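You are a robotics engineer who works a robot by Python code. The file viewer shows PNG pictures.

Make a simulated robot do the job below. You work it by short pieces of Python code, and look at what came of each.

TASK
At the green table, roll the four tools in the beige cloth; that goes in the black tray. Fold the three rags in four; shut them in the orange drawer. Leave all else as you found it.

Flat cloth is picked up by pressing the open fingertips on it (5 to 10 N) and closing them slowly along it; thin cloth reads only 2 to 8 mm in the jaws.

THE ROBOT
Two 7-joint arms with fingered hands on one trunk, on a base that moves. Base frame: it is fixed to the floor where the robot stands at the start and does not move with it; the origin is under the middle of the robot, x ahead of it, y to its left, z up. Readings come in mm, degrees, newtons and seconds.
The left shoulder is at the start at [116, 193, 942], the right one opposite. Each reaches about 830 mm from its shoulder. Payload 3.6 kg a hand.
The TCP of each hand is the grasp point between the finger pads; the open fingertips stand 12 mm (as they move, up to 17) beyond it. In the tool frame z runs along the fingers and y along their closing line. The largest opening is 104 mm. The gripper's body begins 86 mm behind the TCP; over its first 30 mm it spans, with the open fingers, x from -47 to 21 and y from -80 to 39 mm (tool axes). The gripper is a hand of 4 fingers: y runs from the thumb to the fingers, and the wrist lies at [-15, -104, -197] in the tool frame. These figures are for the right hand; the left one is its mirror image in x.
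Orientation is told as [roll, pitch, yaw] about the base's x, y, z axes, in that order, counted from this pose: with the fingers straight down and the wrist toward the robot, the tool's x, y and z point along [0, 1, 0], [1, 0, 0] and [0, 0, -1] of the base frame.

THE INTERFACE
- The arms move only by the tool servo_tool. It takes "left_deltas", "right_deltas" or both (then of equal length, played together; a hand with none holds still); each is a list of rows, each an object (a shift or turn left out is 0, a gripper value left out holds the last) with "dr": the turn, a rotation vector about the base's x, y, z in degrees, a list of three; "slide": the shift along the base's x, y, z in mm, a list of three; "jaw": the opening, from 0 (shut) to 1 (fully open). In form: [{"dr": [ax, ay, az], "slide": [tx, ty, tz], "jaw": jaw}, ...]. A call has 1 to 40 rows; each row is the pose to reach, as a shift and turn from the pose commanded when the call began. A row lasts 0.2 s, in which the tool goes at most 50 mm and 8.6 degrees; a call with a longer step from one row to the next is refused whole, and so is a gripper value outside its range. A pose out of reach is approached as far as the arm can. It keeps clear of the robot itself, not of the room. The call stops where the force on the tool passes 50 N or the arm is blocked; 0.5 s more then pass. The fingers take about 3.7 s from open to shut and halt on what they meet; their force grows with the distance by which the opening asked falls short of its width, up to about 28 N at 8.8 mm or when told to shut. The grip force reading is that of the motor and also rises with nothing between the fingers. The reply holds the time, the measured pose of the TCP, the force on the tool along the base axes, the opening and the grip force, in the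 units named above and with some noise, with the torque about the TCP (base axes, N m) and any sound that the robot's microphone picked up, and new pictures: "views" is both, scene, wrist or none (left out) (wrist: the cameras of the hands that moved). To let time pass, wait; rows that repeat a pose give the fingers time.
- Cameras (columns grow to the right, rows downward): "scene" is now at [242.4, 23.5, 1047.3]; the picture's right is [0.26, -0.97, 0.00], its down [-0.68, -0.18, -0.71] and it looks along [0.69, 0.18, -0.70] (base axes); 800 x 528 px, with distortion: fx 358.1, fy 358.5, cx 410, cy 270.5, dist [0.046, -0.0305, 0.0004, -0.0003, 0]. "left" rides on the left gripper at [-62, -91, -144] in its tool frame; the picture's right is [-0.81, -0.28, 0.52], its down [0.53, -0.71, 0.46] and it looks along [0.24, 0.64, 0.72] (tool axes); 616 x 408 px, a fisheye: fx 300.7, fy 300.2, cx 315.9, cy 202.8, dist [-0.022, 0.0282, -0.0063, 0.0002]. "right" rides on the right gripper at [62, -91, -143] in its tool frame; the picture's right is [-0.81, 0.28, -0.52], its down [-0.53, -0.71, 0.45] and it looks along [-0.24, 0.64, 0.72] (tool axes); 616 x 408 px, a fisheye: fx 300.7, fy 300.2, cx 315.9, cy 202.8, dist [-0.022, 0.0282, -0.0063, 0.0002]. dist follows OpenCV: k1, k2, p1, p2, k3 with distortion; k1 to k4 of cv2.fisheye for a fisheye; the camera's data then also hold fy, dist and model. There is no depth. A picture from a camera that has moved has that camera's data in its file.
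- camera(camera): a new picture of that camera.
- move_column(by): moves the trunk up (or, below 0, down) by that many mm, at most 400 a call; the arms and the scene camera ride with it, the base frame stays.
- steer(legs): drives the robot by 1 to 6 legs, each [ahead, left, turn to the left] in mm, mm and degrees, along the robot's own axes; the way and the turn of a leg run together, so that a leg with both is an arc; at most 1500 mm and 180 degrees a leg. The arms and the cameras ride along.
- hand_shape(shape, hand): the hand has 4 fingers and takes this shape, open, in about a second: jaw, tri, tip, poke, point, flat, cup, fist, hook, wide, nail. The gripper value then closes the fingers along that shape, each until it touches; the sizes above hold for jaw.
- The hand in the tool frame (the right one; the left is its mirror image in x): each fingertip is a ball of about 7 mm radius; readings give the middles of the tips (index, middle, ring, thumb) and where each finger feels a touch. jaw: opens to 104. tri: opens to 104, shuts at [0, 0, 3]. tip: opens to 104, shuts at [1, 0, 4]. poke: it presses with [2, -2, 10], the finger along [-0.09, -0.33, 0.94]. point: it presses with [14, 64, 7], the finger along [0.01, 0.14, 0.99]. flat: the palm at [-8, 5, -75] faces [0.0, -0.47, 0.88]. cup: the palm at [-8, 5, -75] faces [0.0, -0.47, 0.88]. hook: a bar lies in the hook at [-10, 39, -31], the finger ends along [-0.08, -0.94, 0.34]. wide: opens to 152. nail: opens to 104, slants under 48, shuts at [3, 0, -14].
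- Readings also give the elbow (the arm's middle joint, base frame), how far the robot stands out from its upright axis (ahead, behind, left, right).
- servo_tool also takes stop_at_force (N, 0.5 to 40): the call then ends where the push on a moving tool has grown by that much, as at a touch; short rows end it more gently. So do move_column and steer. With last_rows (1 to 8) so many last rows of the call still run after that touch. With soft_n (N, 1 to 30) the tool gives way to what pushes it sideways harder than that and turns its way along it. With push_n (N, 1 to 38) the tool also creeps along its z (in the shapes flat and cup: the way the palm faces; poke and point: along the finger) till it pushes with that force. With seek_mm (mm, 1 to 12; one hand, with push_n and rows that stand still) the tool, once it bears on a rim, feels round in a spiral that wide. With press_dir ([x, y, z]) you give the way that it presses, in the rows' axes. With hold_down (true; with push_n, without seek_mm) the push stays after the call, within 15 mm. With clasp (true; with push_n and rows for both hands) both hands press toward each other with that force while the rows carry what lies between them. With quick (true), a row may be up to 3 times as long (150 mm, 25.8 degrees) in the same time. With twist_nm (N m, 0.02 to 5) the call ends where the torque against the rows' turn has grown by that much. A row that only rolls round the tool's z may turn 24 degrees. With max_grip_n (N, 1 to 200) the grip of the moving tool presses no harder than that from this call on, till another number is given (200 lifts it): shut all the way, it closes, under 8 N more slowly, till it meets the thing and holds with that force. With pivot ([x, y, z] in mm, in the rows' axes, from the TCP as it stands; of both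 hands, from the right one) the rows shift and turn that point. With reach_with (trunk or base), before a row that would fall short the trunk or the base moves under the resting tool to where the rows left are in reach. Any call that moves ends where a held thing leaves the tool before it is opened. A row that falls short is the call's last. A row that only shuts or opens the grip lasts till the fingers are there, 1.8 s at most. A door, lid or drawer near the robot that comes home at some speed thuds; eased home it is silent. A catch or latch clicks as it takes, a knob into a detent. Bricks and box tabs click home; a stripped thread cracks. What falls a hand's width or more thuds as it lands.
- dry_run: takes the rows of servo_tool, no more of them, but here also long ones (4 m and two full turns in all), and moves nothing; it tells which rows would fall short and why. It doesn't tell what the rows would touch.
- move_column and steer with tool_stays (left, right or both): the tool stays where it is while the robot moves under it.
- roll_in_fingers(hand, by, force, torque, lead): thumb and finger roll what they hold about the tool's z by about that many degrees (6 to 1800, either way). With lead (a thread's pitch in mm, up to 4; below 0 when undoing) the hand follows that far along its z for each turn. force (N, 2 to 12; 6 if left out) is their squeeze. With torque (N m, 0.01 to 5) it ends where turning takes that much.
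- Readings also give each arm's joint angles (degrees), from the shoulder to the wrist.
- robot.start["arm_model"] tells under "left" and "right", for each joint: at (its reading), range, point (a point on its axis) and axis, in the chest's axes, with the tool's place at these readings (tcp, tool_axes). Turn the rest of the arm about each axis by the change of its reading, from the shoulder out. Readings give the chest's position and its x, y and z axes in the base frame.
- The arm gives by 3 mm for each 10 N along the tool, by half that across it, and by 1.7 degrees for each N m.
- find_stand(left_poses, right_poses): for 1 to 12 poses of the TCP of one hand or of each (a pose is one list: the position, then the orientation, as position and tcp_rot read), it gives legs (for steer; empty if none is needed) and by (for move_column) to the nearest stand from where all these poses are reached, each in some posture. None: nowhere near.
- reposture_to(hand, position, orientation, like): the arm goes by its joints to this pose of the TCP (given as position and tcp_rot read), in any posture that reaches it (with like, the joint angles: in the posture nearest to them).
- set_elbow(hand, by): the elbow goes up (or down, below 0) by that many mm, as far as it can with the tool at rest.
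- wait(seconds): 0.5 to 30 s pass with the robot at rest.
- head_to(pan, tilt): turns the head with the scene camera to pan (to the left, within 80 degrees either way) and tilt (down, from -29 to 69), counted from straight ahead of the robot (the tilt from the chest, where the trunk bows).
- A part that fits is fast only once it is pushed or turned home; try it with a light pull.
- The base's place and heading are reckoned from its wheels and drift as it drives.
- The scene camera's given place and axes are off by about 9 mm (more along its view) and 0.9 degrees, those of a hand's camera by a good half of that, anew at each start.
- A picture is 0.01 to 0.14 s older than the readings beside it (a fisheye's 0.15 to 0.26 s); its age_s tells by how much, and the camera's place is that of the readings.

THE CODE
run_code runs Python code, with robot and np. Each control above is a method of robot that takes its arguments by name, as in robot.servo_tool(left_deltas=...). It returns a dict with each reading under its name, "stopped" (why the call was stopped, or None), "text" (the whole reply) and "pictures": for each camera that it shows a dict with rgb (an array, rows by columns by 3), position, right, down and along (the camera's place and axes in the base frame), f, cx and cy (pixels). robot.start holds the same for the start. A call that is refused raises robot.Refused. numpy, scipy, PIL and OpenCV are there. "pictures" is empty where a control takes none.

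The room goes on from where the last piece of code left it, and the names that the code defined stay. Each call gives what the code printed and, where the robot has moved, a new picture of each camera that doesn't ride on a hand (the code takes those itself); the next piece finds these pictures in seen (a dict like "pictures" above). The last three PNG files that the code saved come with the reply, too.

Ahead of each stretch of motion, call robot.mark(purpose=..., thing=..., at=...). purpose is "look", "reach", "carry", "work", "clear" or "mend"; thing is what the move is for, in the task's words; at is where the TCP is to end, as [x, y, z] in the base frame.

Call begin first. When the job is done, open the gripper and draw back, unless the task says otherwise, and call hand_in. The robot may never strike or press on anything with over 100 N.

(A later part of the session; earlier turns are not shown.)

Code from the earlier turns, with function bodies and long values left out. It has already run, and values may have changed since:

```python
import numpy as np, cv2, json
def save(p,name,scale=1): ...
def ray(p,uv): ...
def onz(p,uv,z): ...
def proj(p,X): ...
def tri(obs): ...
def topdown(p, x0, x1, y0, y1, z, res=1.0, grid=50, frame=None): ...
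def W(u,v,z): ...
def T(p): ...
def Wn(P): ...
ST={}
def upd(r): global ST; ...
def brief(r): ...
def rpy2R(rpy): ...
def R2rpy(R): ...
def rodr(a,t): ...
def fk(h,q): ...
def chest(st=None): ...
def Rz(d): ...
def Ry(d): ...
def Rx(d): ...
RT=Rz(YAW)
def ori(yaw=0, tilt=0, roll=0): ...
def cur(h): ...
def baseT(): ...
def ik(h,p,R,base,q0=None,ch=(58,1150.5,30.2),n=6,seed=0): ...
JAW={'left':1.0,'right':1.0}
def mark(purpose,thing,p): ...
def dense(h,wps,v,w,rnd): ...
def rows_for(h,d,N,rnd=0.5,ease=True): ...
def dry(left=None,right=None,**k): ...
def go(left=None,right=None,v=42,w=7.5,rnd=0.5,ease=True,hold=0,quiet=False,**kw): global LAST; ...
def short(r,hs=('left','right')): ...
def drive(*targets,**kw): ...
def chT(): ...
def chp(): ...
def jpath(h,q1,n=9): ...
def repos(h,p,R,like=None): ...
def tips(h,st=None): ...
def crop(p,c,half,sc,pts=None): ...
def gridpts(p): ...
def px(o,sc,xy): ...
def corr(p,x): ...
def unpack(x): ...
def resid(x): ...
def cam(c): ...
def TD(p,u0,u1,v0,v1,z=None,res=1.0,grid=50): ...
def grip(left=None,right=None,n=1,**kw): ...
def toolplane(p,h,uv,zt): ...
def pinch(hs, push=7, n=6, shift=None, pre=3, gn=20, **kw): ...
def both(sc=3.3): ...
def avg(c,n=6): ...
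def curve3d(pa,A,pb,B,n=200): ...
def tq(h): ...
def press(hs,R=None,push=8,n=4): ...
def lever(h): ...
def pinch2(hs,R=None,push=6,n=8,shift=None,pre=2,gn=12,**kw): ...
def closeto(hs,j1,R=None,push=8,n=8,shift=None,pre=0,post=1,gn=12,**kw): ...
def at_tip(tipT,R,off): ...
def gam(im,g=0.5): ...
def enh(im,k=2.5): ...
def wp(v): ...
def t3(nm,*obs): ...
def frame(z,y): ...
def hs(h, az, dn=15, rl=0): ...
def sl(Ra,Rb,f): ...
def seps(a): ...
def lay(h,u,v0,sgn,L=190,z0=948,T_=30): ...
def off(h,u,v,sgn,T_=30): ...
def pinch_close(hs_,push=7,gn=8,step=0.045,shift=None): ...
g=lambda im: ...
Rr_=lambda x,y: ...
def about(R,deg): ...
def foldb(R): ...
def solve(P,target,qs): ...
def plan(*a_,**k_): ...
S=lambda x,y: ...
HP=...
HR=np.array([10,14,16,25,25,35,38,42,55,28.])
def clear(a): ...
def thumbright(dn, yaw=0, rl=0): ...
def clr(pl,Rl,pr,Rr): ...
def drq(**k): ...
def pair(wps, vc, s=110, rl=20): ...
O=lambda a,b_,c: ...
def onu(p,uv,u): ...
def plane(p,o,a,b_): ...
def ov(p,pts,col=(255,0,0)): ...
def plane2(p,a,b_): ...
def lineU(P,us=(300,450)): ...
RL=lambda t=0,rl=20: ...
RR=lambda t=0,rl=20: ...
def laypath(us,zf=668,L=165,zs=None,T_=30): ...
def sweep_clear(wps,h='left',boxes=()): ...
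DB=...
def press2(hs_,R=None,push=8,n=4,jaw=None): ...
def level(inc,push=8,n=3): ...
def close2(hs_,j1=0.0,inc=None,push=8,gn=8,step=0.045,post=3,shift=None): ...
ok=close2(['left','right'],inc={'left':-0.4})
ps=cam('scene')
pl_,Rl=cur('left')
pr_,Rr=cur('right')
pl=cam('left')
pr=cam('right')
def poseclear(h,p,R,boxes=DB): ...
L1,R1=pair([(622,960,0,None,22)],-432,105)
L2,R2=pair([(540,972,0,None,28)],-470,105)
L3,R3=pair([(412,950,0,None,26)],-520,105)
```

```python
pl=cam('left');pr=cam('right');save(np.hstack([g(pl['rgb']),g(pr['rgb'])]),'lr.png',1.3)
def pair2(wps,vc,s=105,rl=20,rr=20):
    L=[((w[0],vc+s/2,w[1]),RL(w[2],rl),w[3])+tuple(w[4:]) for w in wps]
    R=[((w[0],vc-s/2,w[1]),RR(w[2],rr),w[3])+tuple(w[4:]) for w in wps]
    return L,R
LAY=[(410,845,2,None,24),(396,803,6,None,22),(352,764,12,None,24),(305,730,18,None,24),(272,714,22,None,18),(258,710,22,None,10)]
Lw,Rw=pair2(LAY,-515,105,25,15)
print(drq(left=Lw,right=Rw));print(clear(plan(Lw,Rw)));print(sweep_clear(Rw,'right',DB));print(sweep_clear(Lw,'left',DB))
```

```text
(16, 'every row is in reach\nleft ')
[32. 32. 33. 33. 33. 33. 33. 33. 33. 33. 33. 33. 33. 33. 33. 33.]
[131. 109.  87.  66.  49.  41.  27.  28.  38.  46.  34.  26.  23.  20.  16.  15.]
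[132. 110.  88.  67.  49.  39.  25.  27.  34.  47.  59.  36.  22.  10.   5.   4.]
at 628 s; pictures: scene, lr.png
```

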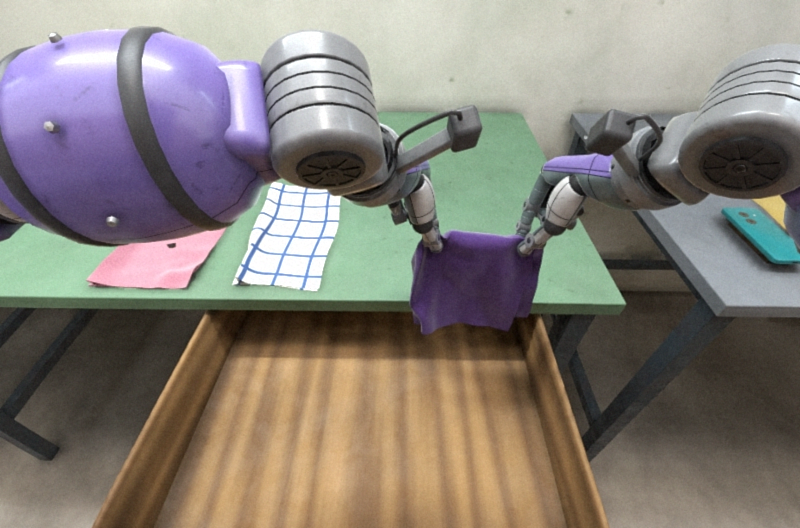

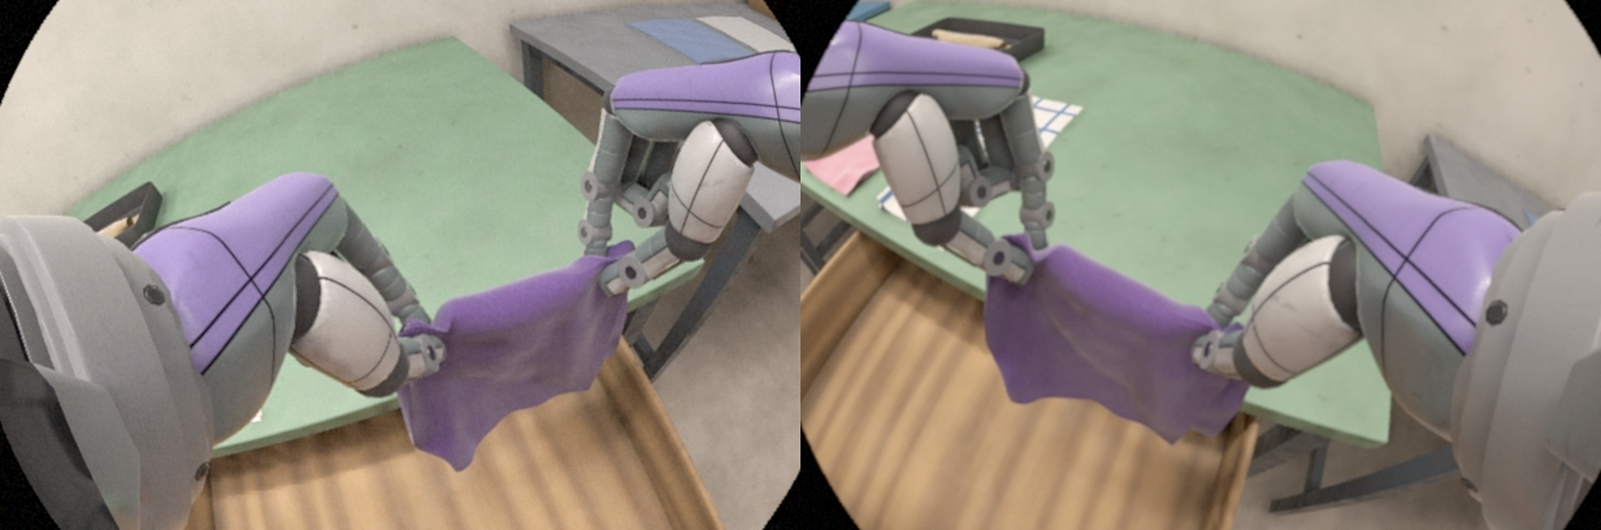

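```python
LAY=[(410,845,2,None,24),(396,803,6,None,22),(352,764,11,None,24),(305,731,16,None,24),(272,716,20,None,18),(258,712,20,None,10)]
Lw,Rw=pair2(LAY,-513,105,22,18)
print(sweep_clear(Rw,'right',DB).min(),sweep_clear(Lw,'left',DB).min())
mark('carry','purple rag',(258,-513,712))
r=go(left=Lw,right=Rw)
pl=cam('left');pr=cam('right');save(np.hstack([g(pl['rgb']),g(pr['rgb'])]),'lr.png',1.3)
```

```text
18.0 14.0
t631.8 left p[ 257.7 -460.5  711.4] rpy[-22.4 -19.7   0.3] F[-0.1  0.9 -0.2] w7.9 g7.6 q[  77   34 -108  126  -28  -79  118]
t631.8 right p[ 258.2 -565.4  712.6] rpy[ 18.2 -19.9  -0.1] F[0.2 0.7 0.9] w3.6 g4.2 q[ 52  63 -79 132 -33 -55 109]
   | left joints allow a turn about the tool's z of: [330.0, -100.0]
   | right joints allow a turn about the tool's z of: [110.0, -300.0]
at 632 s; pictures: scene, lr.png
```

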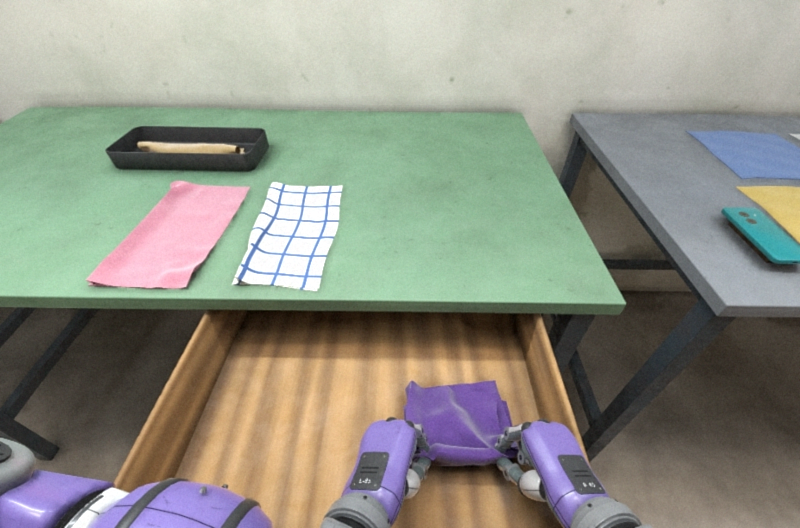

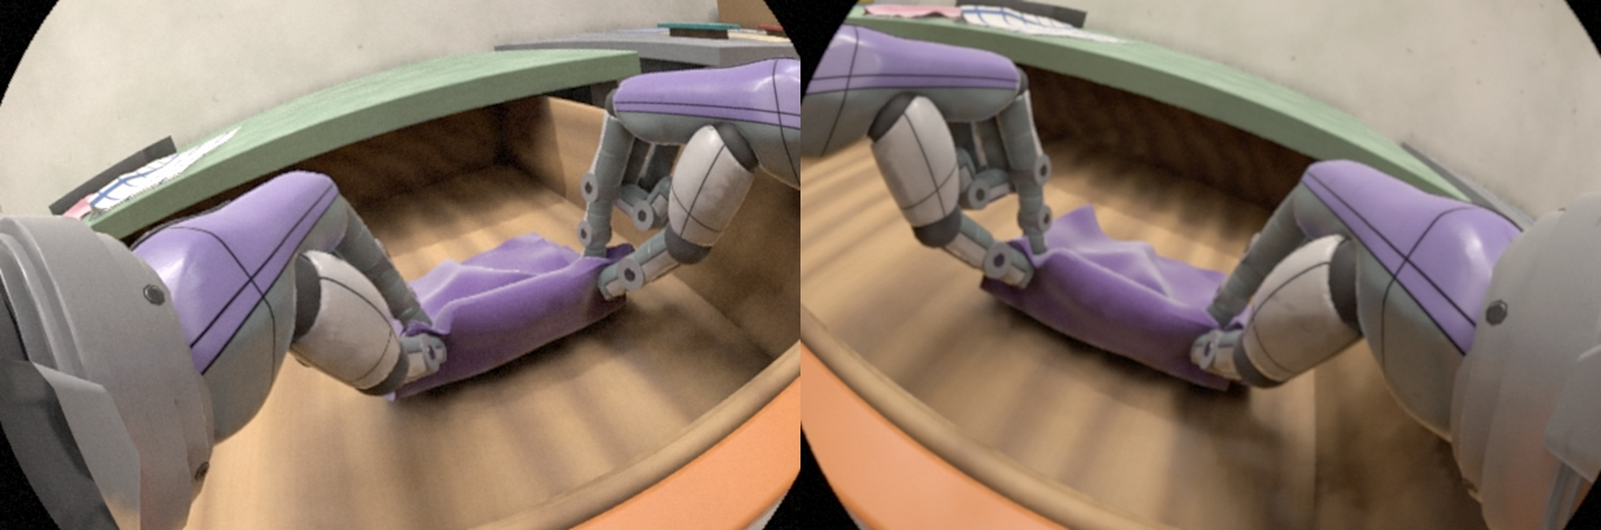

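```python
OFF=[(255,712,20,0.3,1.0),(236,718,14,0.42,9),(236,770,12,0.48,22),(300,850,10,0.5,36)]
Lw,Rw=pair2(OFF,-513,105,22,18)
Lw[-1]=((300,-440,850),RL(10),0.5,36);Rw[-1]=((300,-560,850),RR(10),0.5,36)
n_,t=drq(left=Lw,right=Rw);print(t,sweep_clear(Rw,'right',DB).min(),sweep_clear(Lw,'left',DB).min())
```

```text
right hand would fall short: row 9, 10, 11, 12 (row 9: joint 4 at its end (1 is at the shoulder); short by 27.0 mm and 1.0 degrees; the last pose is in reach with the trunk moved by 50.0 mm; with reach_with the robot looks for a place from which the rows are in reach)
left  7.0 7.0
at 632 s; pictures: scene
```

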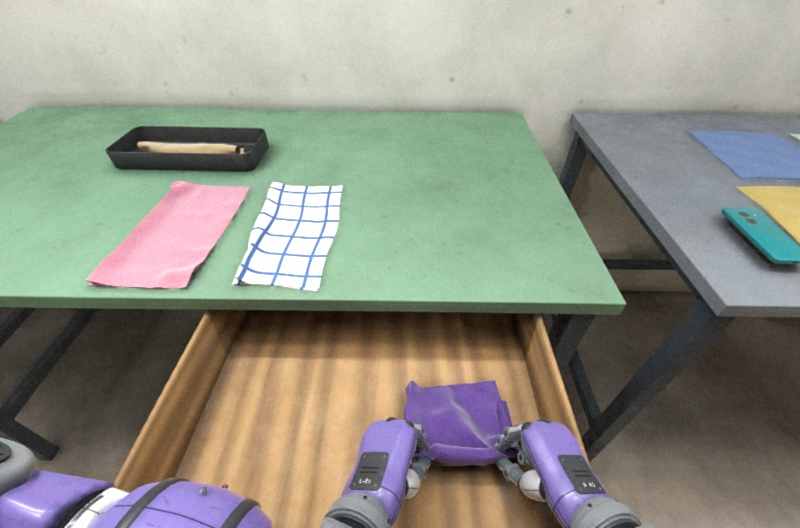

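```python
OFF=[(255,713,19,0.3,1.0),(238,720,17,0.42,8),(240,752,22,0.46,16)]
def offpath(vc,bv,rl=22,rr=18):
    Lw,Rw=pair2(OFF,vc,105,rl,rr)
    l2,r2=pair2([(310,815,26,0.5,34)],0.65*vc+0.35*bv,110,21,19)
    l3,r3=pair2([(440,880,14,0.5,40)],bv,115,20,20)
    return Lw+l2+l3,Rw+r2+r3
Lw,Rw=offpath(-513,-438)
n_,t=drq(left=Lw,right=Rw);print(t,sweep_clear(Rw,'right',DB),sweep_clear(Lw,'left',DB),clear(plan(Lw,Rw)))
if 'short' not in t:
    mark('clear','purple rag',(440,-438,880))
    r=go(left=Lw,right=Rw)
    ps=avg('scene',2);save(TD(ps,190,480,-660,-100,z=672,res=0.6),'td.png',1)
    pl=cam('left');pr=cam('right');save(np.hstack([g(pl['rgb']),g(pr['rgb'])]),'lr.png',1.3)
```

```text
every row is in reach
left  [ 19.  20.  20.  18.  13.   7.   5.  11.  30.  58.  82. 103.  87.  69.  65.  69.] [ 14.  15.  16.  18.  13.   7.   5.  11.  31.  59.  89. 102.  86.  68.  65.  69.] [34. 33. 33. 33. 33. 33. 33. 33. 35. 36. 38. 39. 40. 41. 42. 43.]
t636.2 left p[ 440.2 -380.5  879.6] rpy[-19.9 -14.4  -0.1] F[-0.3  0.9 -0.2] w50.8 g0.1 q[111  48 -92 120  27 -57  95]
t636.2 right p[ 440.  -495.6  878.6] rpy[ 19.9 -14.4   0.1] F[0.1 0.2 0.7] w51.1 g0.1 q[ 91  45 -69 119  27 -64  80]
   | left joints allow a turn about the tool's z of: [360.0, -110.0]
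   | right joints allow a turn about the tool's z of: [110.0, -40.0]
at 636 s; pictures: scene, td.png, lr.png
```

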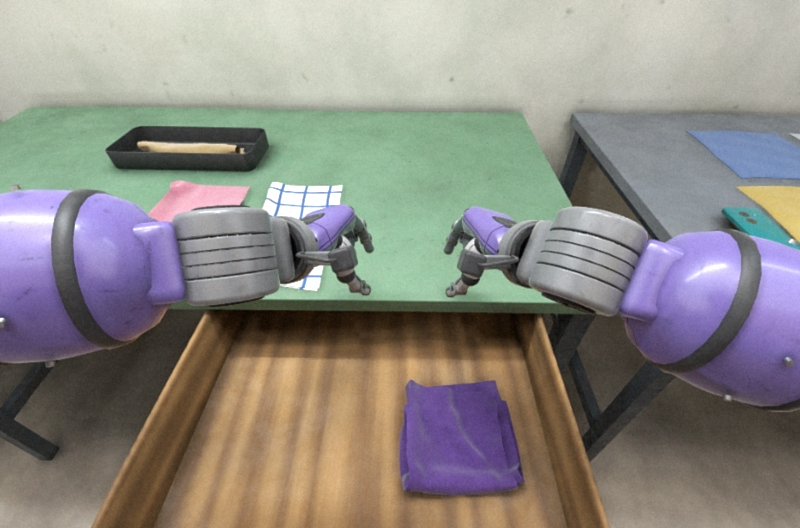

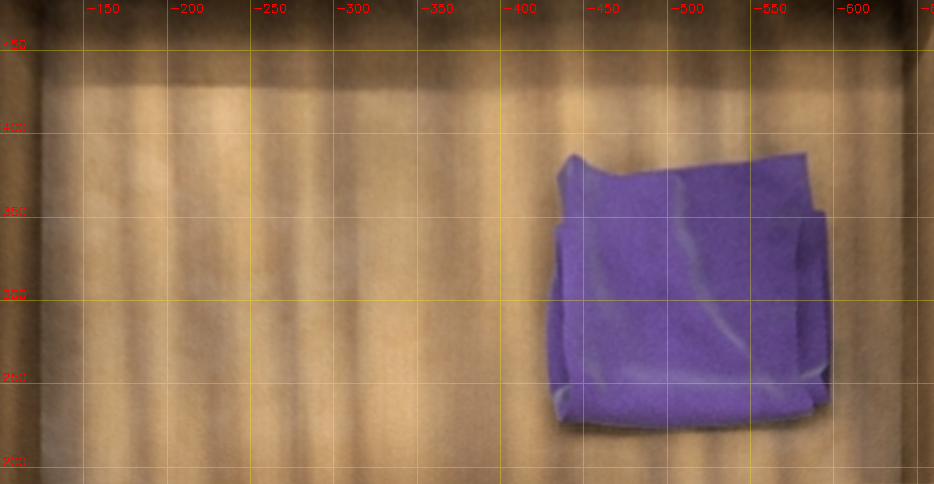

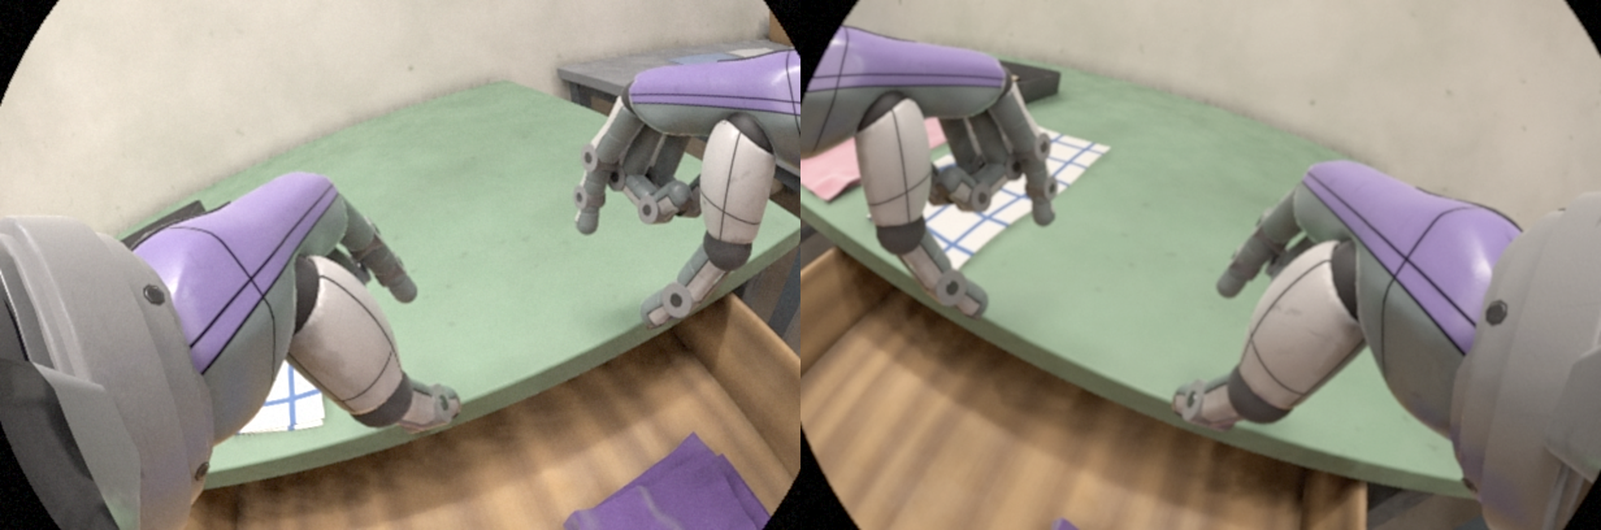

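```python
b=baseT()
def test(vs,vd,bv,bu=-125,up=625,rl=20,rr=20):
    dv=b[1]-bv;du=b[0]-bu
    sh=lambda w:[(x[0]+du,)+tuple(x[1:4]) for x in w]
    L,R=pair2(sh([(up,813,0,None),(up,965,0,None)]),vs+dv)
    l,r_=pair2(sh([(412,950,0,None)]+LAY+OFF),vd+dv,105,rl,rr)
    l2,r2=pair2(sh([(310,815,26,0.5)]),0.65*vd+0.35*bv+dv)
    return drq(left=L+l+l2,right=R+r_+r2)
for bv in (-275,-295): print('checked',bv,test(-222,-365,bv))
for bv in (-100,-130,-160): print('pink',bv,test(-12,-243,bv,up=620,rl=16,rr=24))
```

```text
checked -275 (29, 'every row is in reach\nleft ')
checked -295 (30, 'every row is in reach\nleft ')
pink -100 (31, 'every row is in reach\nleft ')
pink -130 (31, 'every row is in reach\nleft ')
pink -160 (32, 'every row is in reach\nleft ')
at 636 s; pictures: scene
```

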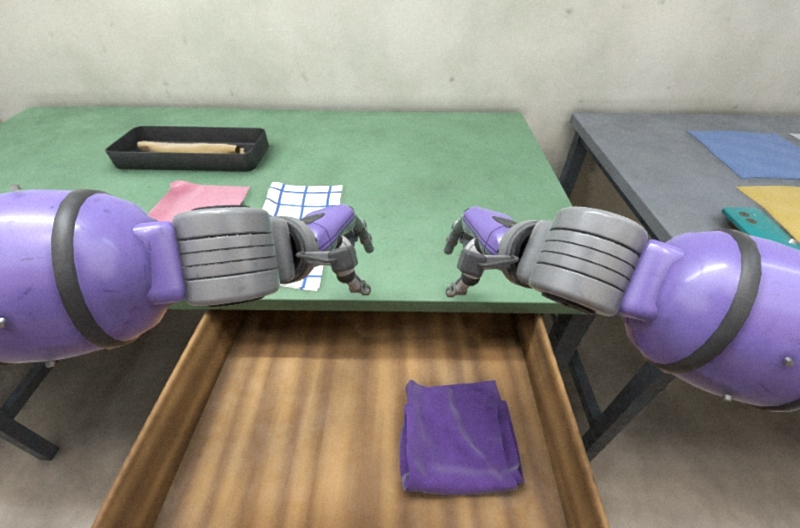

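```python
for bv in (-170,-195):
    print('checked',bv,test(-222,-365,bv)); print('pink',bv,test(-12,-243,bv,up=620,rl=16,rr=24))
for h,v_ in (('right',-64),('left',41)):
  for bv in (-130,-170,-195):
    q,e,m,el=ik(h,(620,v_,813),RR(0) if h=='right' else RL(0),(-125,bv,0),ch=chp(),n=3);print(h,bv,q.round(0),round(e,1),round(m))
```

```text
checked -170 (30, 'every row is in reach\nleft ')
pink -170 (32, 'right hand would fall short: row 7 (row 7: the arm is stretched; short by 4.0 mm and 0.0 degrees; another posture of the arm reaches the last pose; with reach_with the robot looks for a place from which the rows are in reach)\nleft ')
checked -195 (30, 'every row is in reach\nleft ')
pink -195 (32, 'right hand would fall short: row 7, 8, 9, 10 (row 7: the arm is stretched; short by 10.0 mm and 1.0 degrees; another posture of the arm reaches the last pose; with reach_with the robot looks for a place from which the rows are in reach)\nleft ')
right -130 [109.  -5. -82.  25.  70. -41.  40.] 0.0 18
right -170 [110. -15. -86.  12.  77. -37.  36.] 7.0 8
right -195 [109. -18. -77.  11.  64. -37.  40.] 14.5 5
left -130 [103.  27. -68.  46.  76. -46.  20.] 0.0 44
left -170 [102.  28. -64.  42.  79. -47.  12.] 0.0 40
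left -195 [103.  30. -66.  39.  85. -47.   6.] 0.0 37
at 636 s; pictures: scene
```

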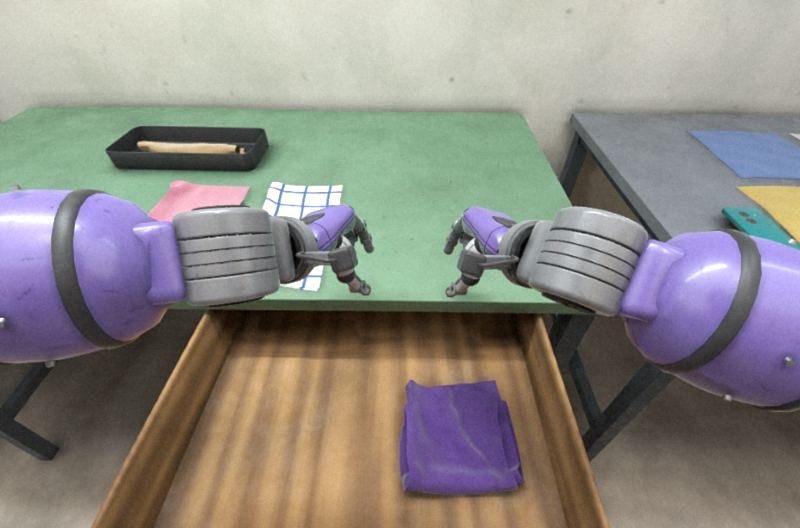

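```python
mark('reach','checked rag',(445,-272,880))
r=drive((-120,-272,0))
ps=avg('scene',3);pl=avg('left',2);pr=avg('right',2)
save(np.hstack([TD(pl,430,830,-340,-100,res=0.6),TD(pr,430,830,-340,-100,res=0.6),TD(ps,430,830,-340,-100,res=0.6)]),'td.png',1)
save(np.hstack([g(pl['rgb']),g(pr['rgb'])]),'lr.png',1.3)
save(TD(ps,190,480,-660,-100,z=672,res=0.6),'td2.png',1)
```

```text
base [-116.6  -272.74   -0.2 ]
t638.6 left p[ 447.9 -213.9  879.4] rpy[-19.9 -14.4  -0.1] F[-0.2  1.1  0. ] w50.8 g0.1 q[111  48 -92 120  27 -57  95]
t638.6 right p[ 447.4 -329.   878.8] rpy[ 19.9 -14.4   0.1] F[0.3 0.1 0.6] w51.1 g0.1 q[ 91  45 -69 120  27 -64  80]
at 639 s; pictures: scene, td.png, lr.png, td2.png
```

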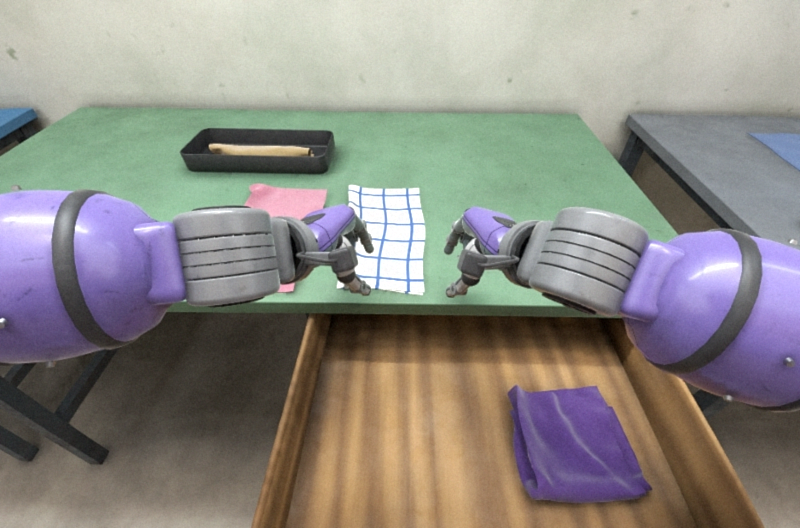

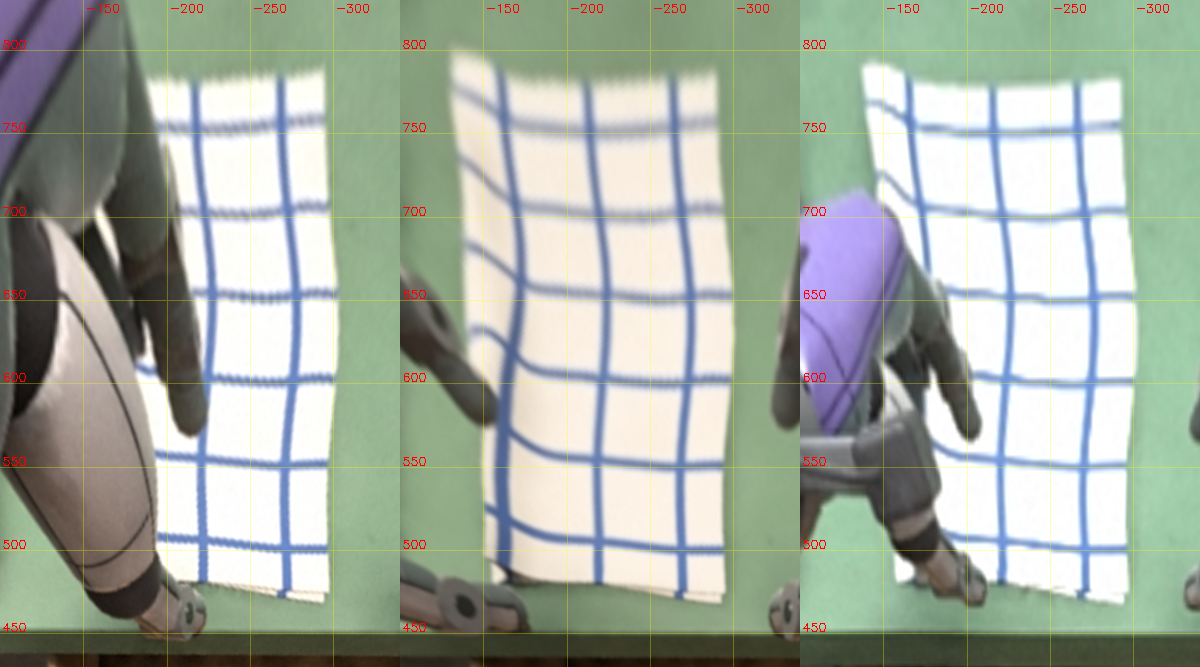

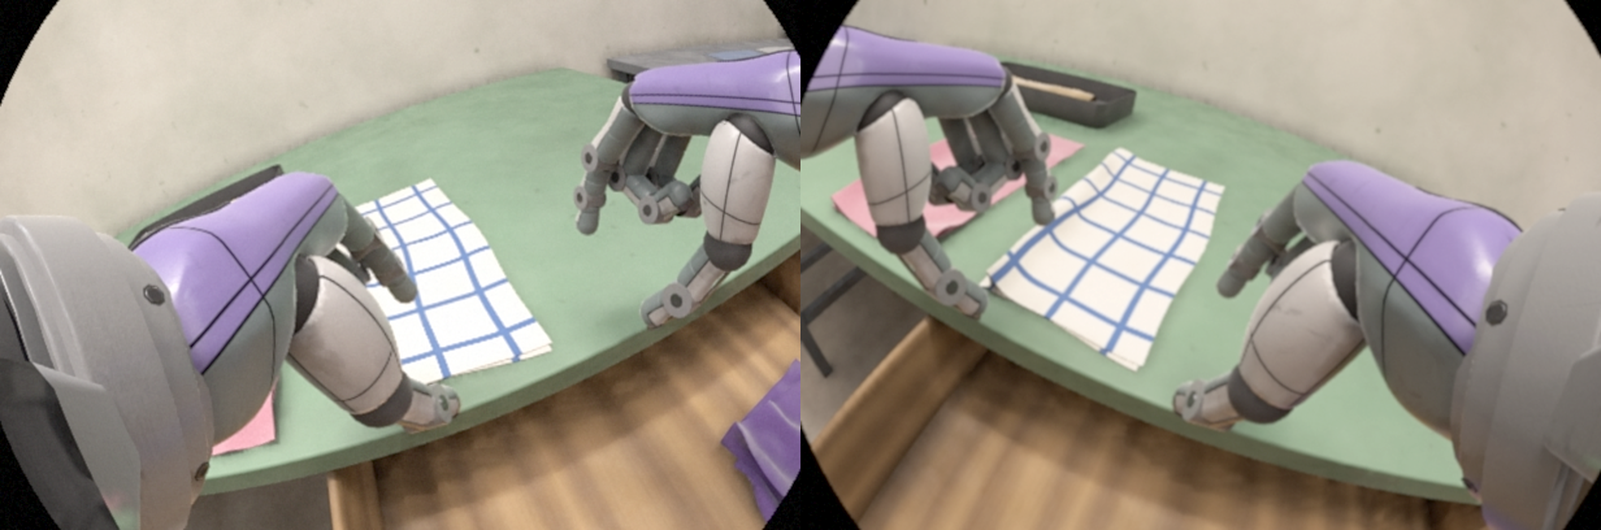

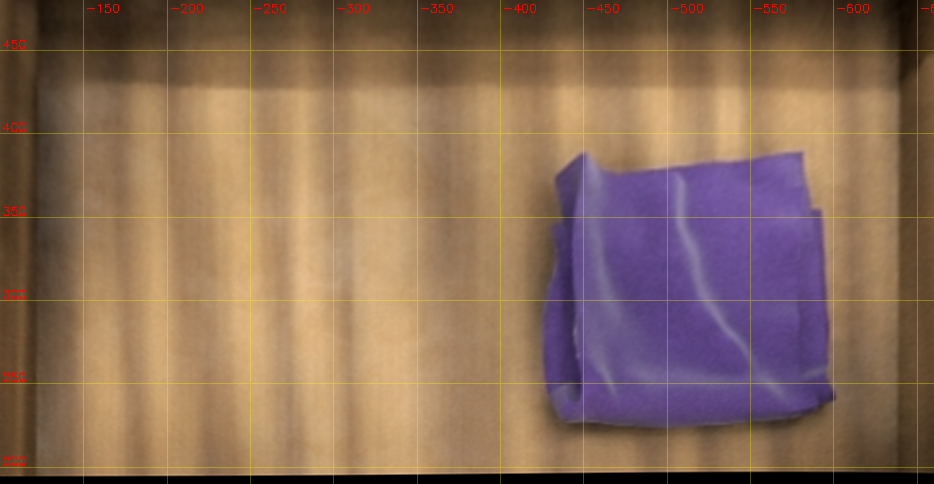

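```python
mark('reach','checked rag',(627,-227,813))
Lw=[((570,-186,872),RL(5),0.52,32),((628,-175,850),RL(-0.3),0.52,18),((628,-175,818),RL(-0.3),0.52,10)]
Rw=[((570,-294,872),RR(5),0.52,32),((626,-279,850),RR(-0.3),0.52,18),((626,-279,818),RR(-0.3),0.52,10)]
print(clear(plan(Lw,Rw)).min())
r=go(left=Lw,right=Rw,max_grip_n=200)
if not r['stopped']:
    mark('work','checked rag',(627,-227,812))
    level({'left':0,'right':0},push=8,n=5)
pl=cam('left');pr=cam('right');save(np.hstack([g(pl['rgb']),g(pr['rgb'])]),'lr.png',1.3)
```

```text
32.0
t641.8 left p[ 628.1 -174.9  818.2] rpy[-20.1   0.2  -0.1] F[-0.2  0.9 -0.4] w53.3 g0.1 q[111  22 -89  48  82 -39  34]
t641.8 right p[ 626.5 -278.6  818.3] rpy[20.2  0.1  0. ] F[ 0.2 -0.1  0.4] w53.3 g0.0 q[103   8 -67  42  58 -48  39]
   | left joints allow a turn about the tool's z of: [20.0, -50.0]
   | right joints allow a turn about the tool's z of: [30.0, -20.0]
t643.1 left p[ 628.  -174.3  813.1] rpy[-20.2   0.1  -0.2] F[0.1 2.6 7.4] w53.6 g0.1 q[110  21 -89  47  83 -39  33]
t643.1 right p[ 626.4 -279.1  813.9] rpy[20.  0.  0.] F[ 0.  -0.8  7.3] w53.3 g0.2 q[103   8 -67  41  58 -47  38]
   | left_touch: [[5.3, 35.3, 10.4], -, -, -]
   | left joints allow a turn about the tool's z of: [10.0, -50.0]
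   | right joints allow a turn about the tool's z of: [30.0, -20.0]
left lever (array([-17.3, -12.3]), array([-0.1,  0.1, -7.9])) [-0.5, 34.4, 4.3] [-1.3, -34.9, 3.1]
right lever (array([-2.9,  2.7]), array([ 1.8,  0. , -7.1])) [0.3, 34.5, 4.0] [0.8, -34.3, 3.2]
at 643 s; pictures: scene, lr.png
```

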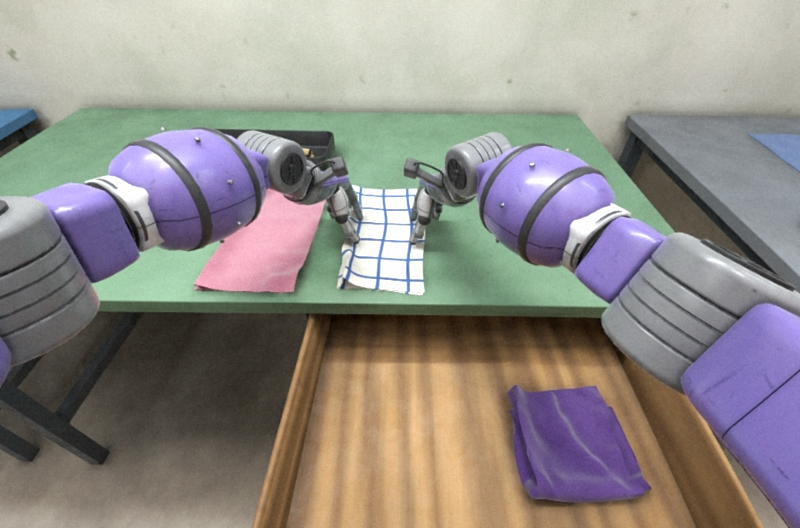

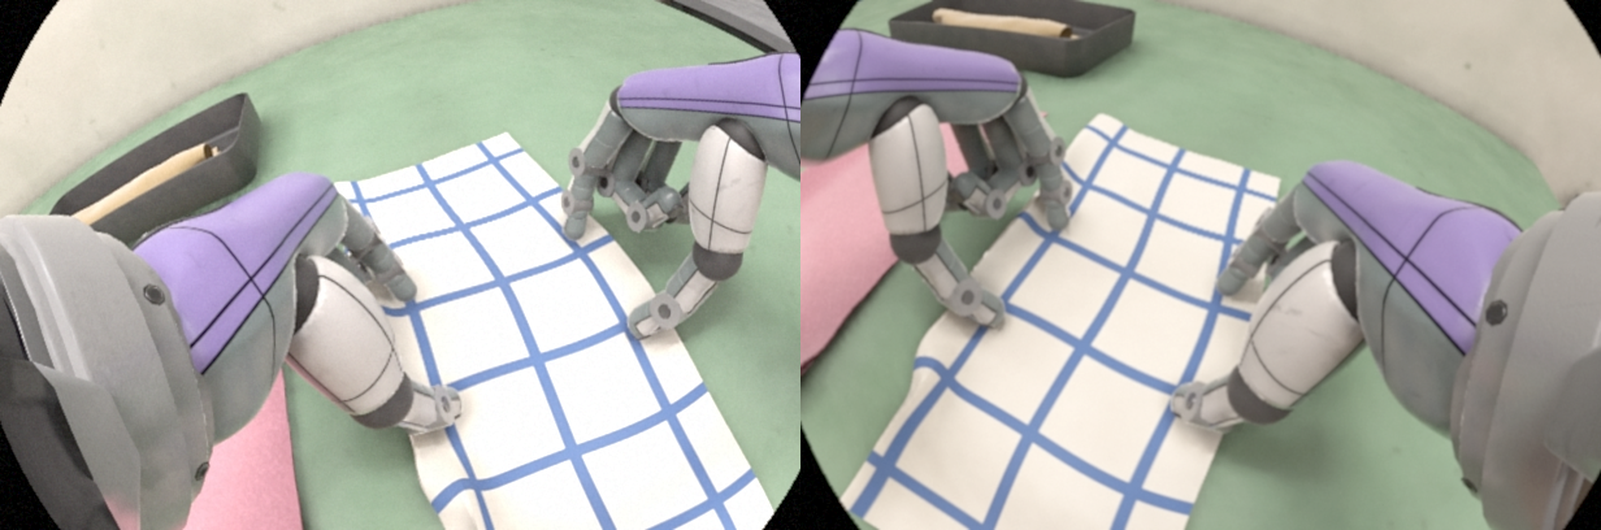

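```python
ok=close2(['left','right'],inc={'left':-0.25,'right':-0.15});print(ok)
ps=cam('scene');pl=cam('left');pr=cam('right');save(np.hstack([g(pl['rgb']),g(pr['rgb'])]),'lr.png',1.3)
save(TD(ps,430,830,-380,-80,res=0.6),'td.png',1)
```

```text
t646.9 left p[ 627.8 -175.9  811.3] rpy[-20.5   0.3  -0.2] F[-1.   0.8  7.4] w14.0 g7.9 q[110  21 -88  46  83 -39  33]
t646.9 right p[ 626.9 -278.7  812.1] rpy[20.1 -0.1 -0.1] F[-0.  -0.1  8.1] w13.7 g7.8 q[103   7 -67  40  58 -47  38]
   | left joints allow a turn about the tool's z of: [10.0, -50.0]
   | right joints allow a turn about the tool's z of: [30.0, -20.0]
left lever (array([-22.3,   2.4]), array([-1.8, -1. , -7.2])) [-0.3, 9.7, 2.4] [-3.4, -9.5, 0.9]
right lever (array([-1.4,  0.4]), array([ 2.7, -0. , -7.6])) [1.2, 9.4, 2.3] [0.5, -8.2, 0.9]
True
at 647 s; pictures: scene, lr.png, td.png
```

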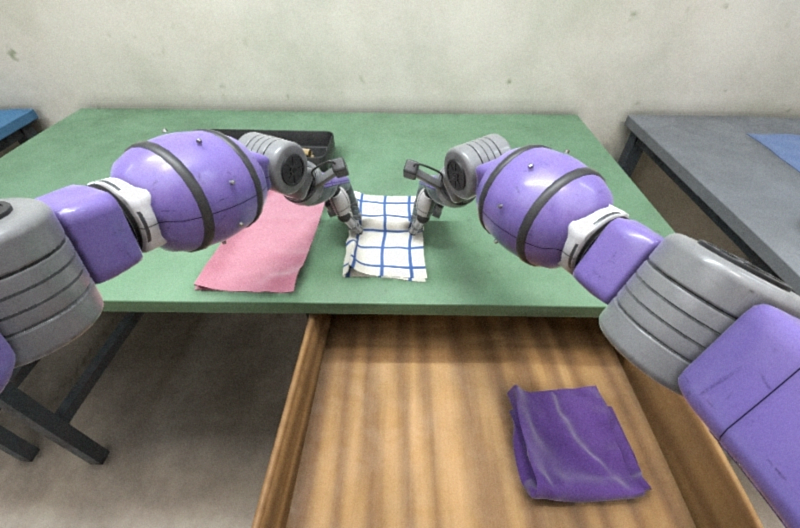

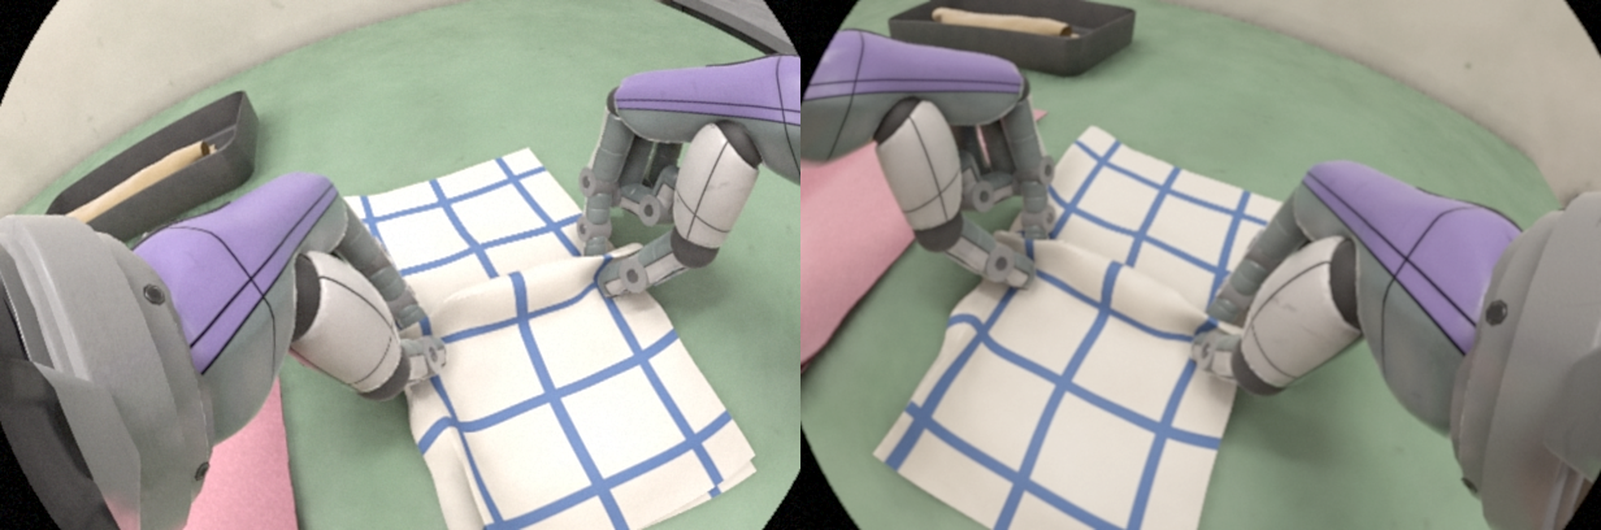

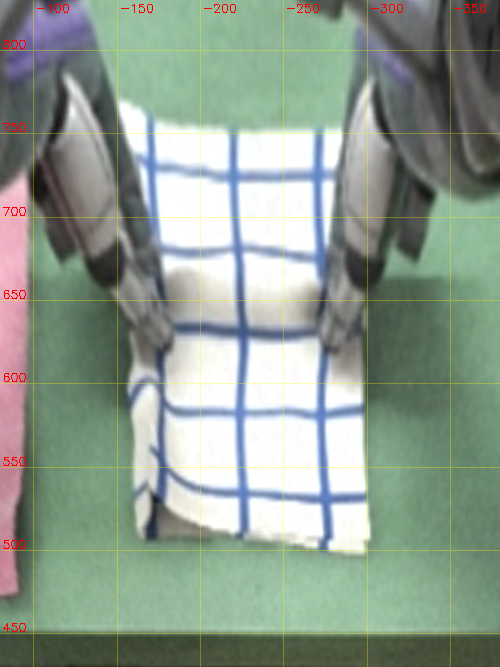

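```python
mark('work','checked rag',(627,-227,962))
pl_,Rl=cur('left');pr_,Rr=cur('right')
r=go(left=[(pl_+[0,0,14],RL(0),None,5),((627,-175,865),None,None,12),((625,-176,958),None,None,22)],right=[(pr_+[0,0,14],RR(0),None,5),((627,-279,865),None,None,12),((625,-280,958),None,None,22)])
pl=cam('left');pr=cam('right');save(np.hstack([g(pl['rgb']),g(pr['rgb'])]),'lr.png',1.3)
```

```text
t649.8 left p[ 625.  -174.9  951.8] rpy[-19.6   0.5   0.2] F[-0.1  0.7 -0.7] w13.7 g7.8 q[124  25 -87  55  84 -53  39]
t649.8 right p[ 624.1 -280.4  952.5] rpy[19.8  0.4  0. ] F[-0.   0.4  0.3] w13.7 g8.1 q[115  11 -64  50  61 -63  42]
   | left joints allow a turn about the tool's z of: [40.0, -50.0]
   | right joints allow a turn about the tool's z of: [40.0, -40.0]
at 651 s; pictures: scene, lr.png
```

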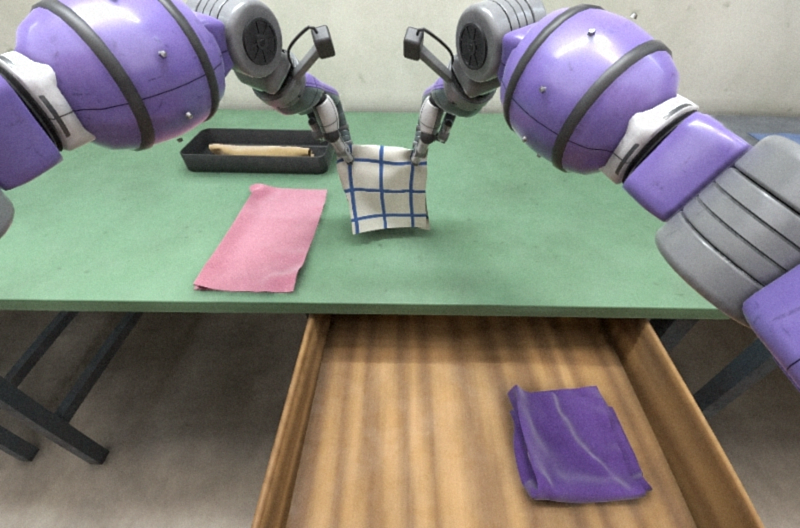

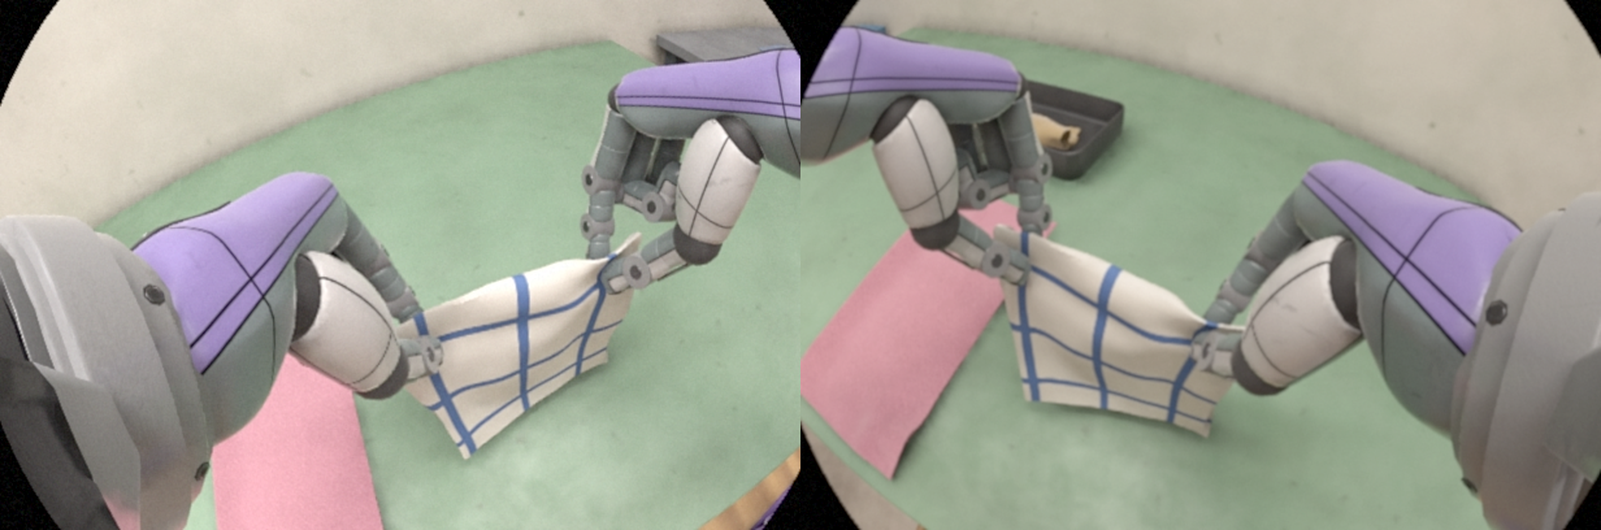

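```python
vc=-358
L2,R2=pair2([(540,966,0,None,28)],-285,104);L3,R3=pair2([(420,950,0,None,26)],vc,104)
LAYc=[(412,850,2,None,22),(398,805,6,None,22),(353,765,11,None,24),(305,731,16,None,24),(272,716,20,None,18),(258,712,20,None,10)]
L4,R4=pair2(LAYc,vc,104)
n_,t=drq(left=L2+L3+L4,right=R2+R3+R4);print(n_,t,sweep_clear(R2+R3+R4,'right',DB).min(),sweep_clear(L2+L3+L4,'left',DB).min())
if 'short' not in t:
    mark('carry','checked rag',(258,vc,712))
    r=go(left=L2+L3,right=R2+R3)
    if not r['stopped']: r=go(left=L4,right=R4)
    pl=cam('left');pr=cam('right');save(np.hstack([g(pl['rgb']),g(pr['rgb'])]),'lr.png',1.3)
```

```text
26 every row is in reach
left  16.0 16.0
t654.3 left p[ 419.7 -306.3  950.3] rpy[-20.   -0.2   0. ] F[-0.1  1.1 -0.6] w13.7 g8.4 q[128  31 -92 113  57 -68  96]
t654.3 right p[ 420.1 -410.   949.9] rpy[19.8  0.3  0. ] F[0.1 0.1 0.4] w13.7 g8.1 q[ 99  56 -58 119  62 -73  65]
   | left joints allow a turn about the tool's z of: [50.0, -140.0]
   | right joints allow a turn about the tool's z of: [130.0, -200.0]
t658.4 left p[ 258.3 -305.8  712.1] rpy[-20.  -19.8  -0.1] F[-0.3  1.1 -0.4] w13.7 g7.8 q[  87   27 -118  125  -22  -88  124]
t658.4 right p[ 258.1 -409.7  712.5] rpy[ 20.4 -20.1   0.1] F[-0.1  0.5  0.7] w13.3 g8.0 q[ 38  65 -65 132 -36 -47 108]
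   | left joints allow a turn about the tool's z of: [290.0, -100.0]
   | right joints allow a turn about the tool's z of: [110.0, -290.0]
at 658 s; pictures: scene, lr.png
```

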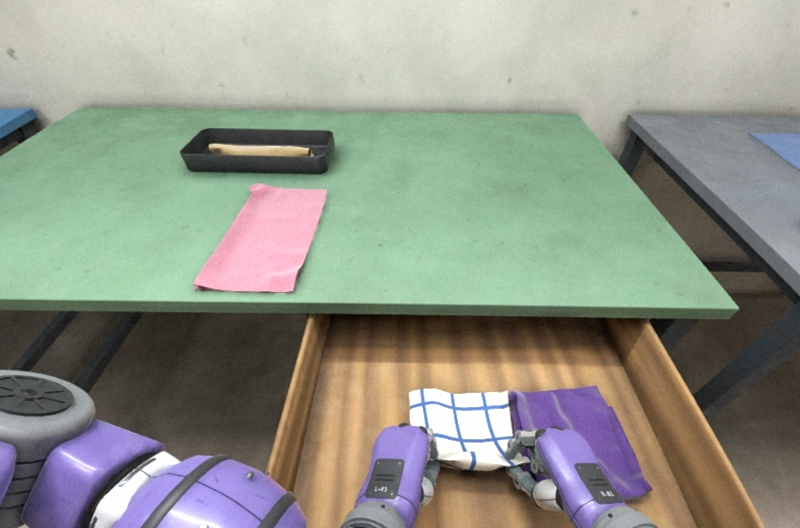

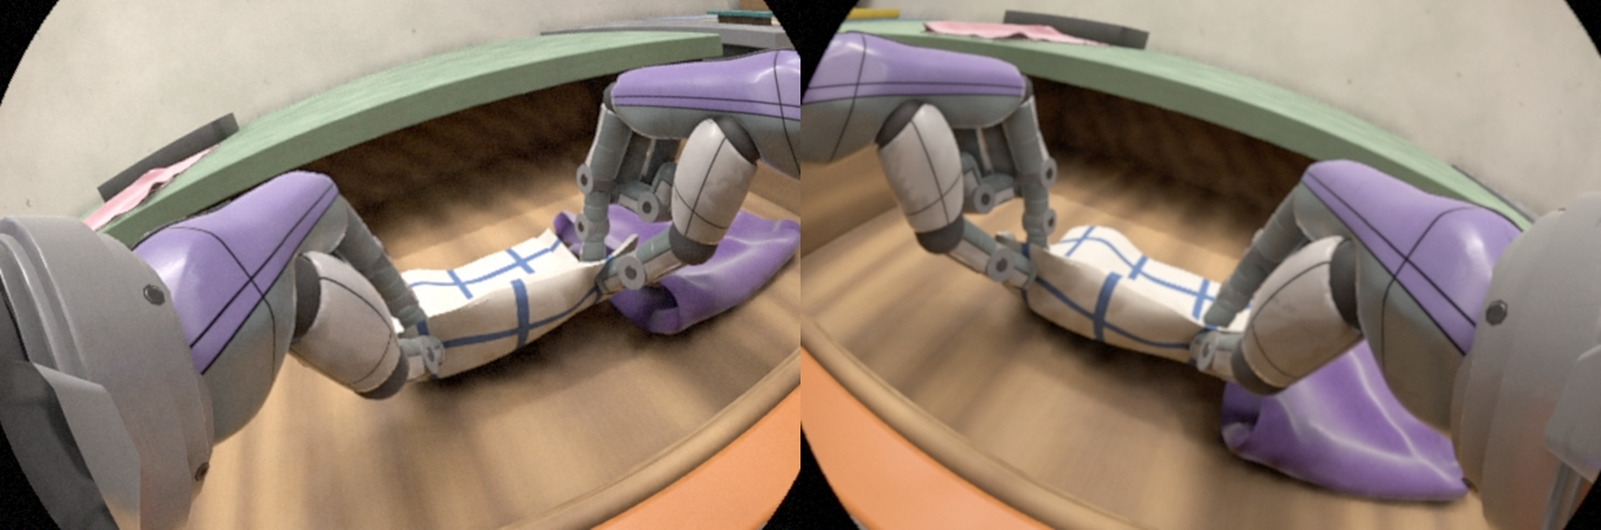

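```python
Lw,Rw=offpath(vc,-272,20,20)
n_,t=drq(left=Lw,right=Rw);print(t,sweep_clear(Rw,'right',DB).min(),sweep_clear(Lw,'left',DB).min(),clear(plan(Lw,Rw)).min())
if 'short' not in t:
    mark('clear','checked rag',(440,-272,880))
    r=go(left=Lw,right=Rw)
    ps=avg('scene',2);save(TD(ps,190,480,-660,-100,z=675,res=0.6),'td.png',1)
```

```text
every row is in reach
left  5.0 5.0 33.0
t662.2 left p[ 439.7 -214.8  880.1] rpy[-20.1 -14.2   0.2] F[-0.3  1.2 -0.4] w51.1 g0.1 q[ 122   47 -106  122   26  -55  105]
t662.2 right p[ 439.4 -329.5  879.6] rpy[ 19.8 -13.9   0. ] F[0.  0.4 0.6] w50.8 g0.1 q[ 82  42 -57 121  26 -69  73]
   | left joints allow a turn about the tool's z of: [360.0, -110.0]
   | right joints allow a turn about the tool's z of: [110.0, -50.0]
at 662 s; pictures: scene, td.png
```

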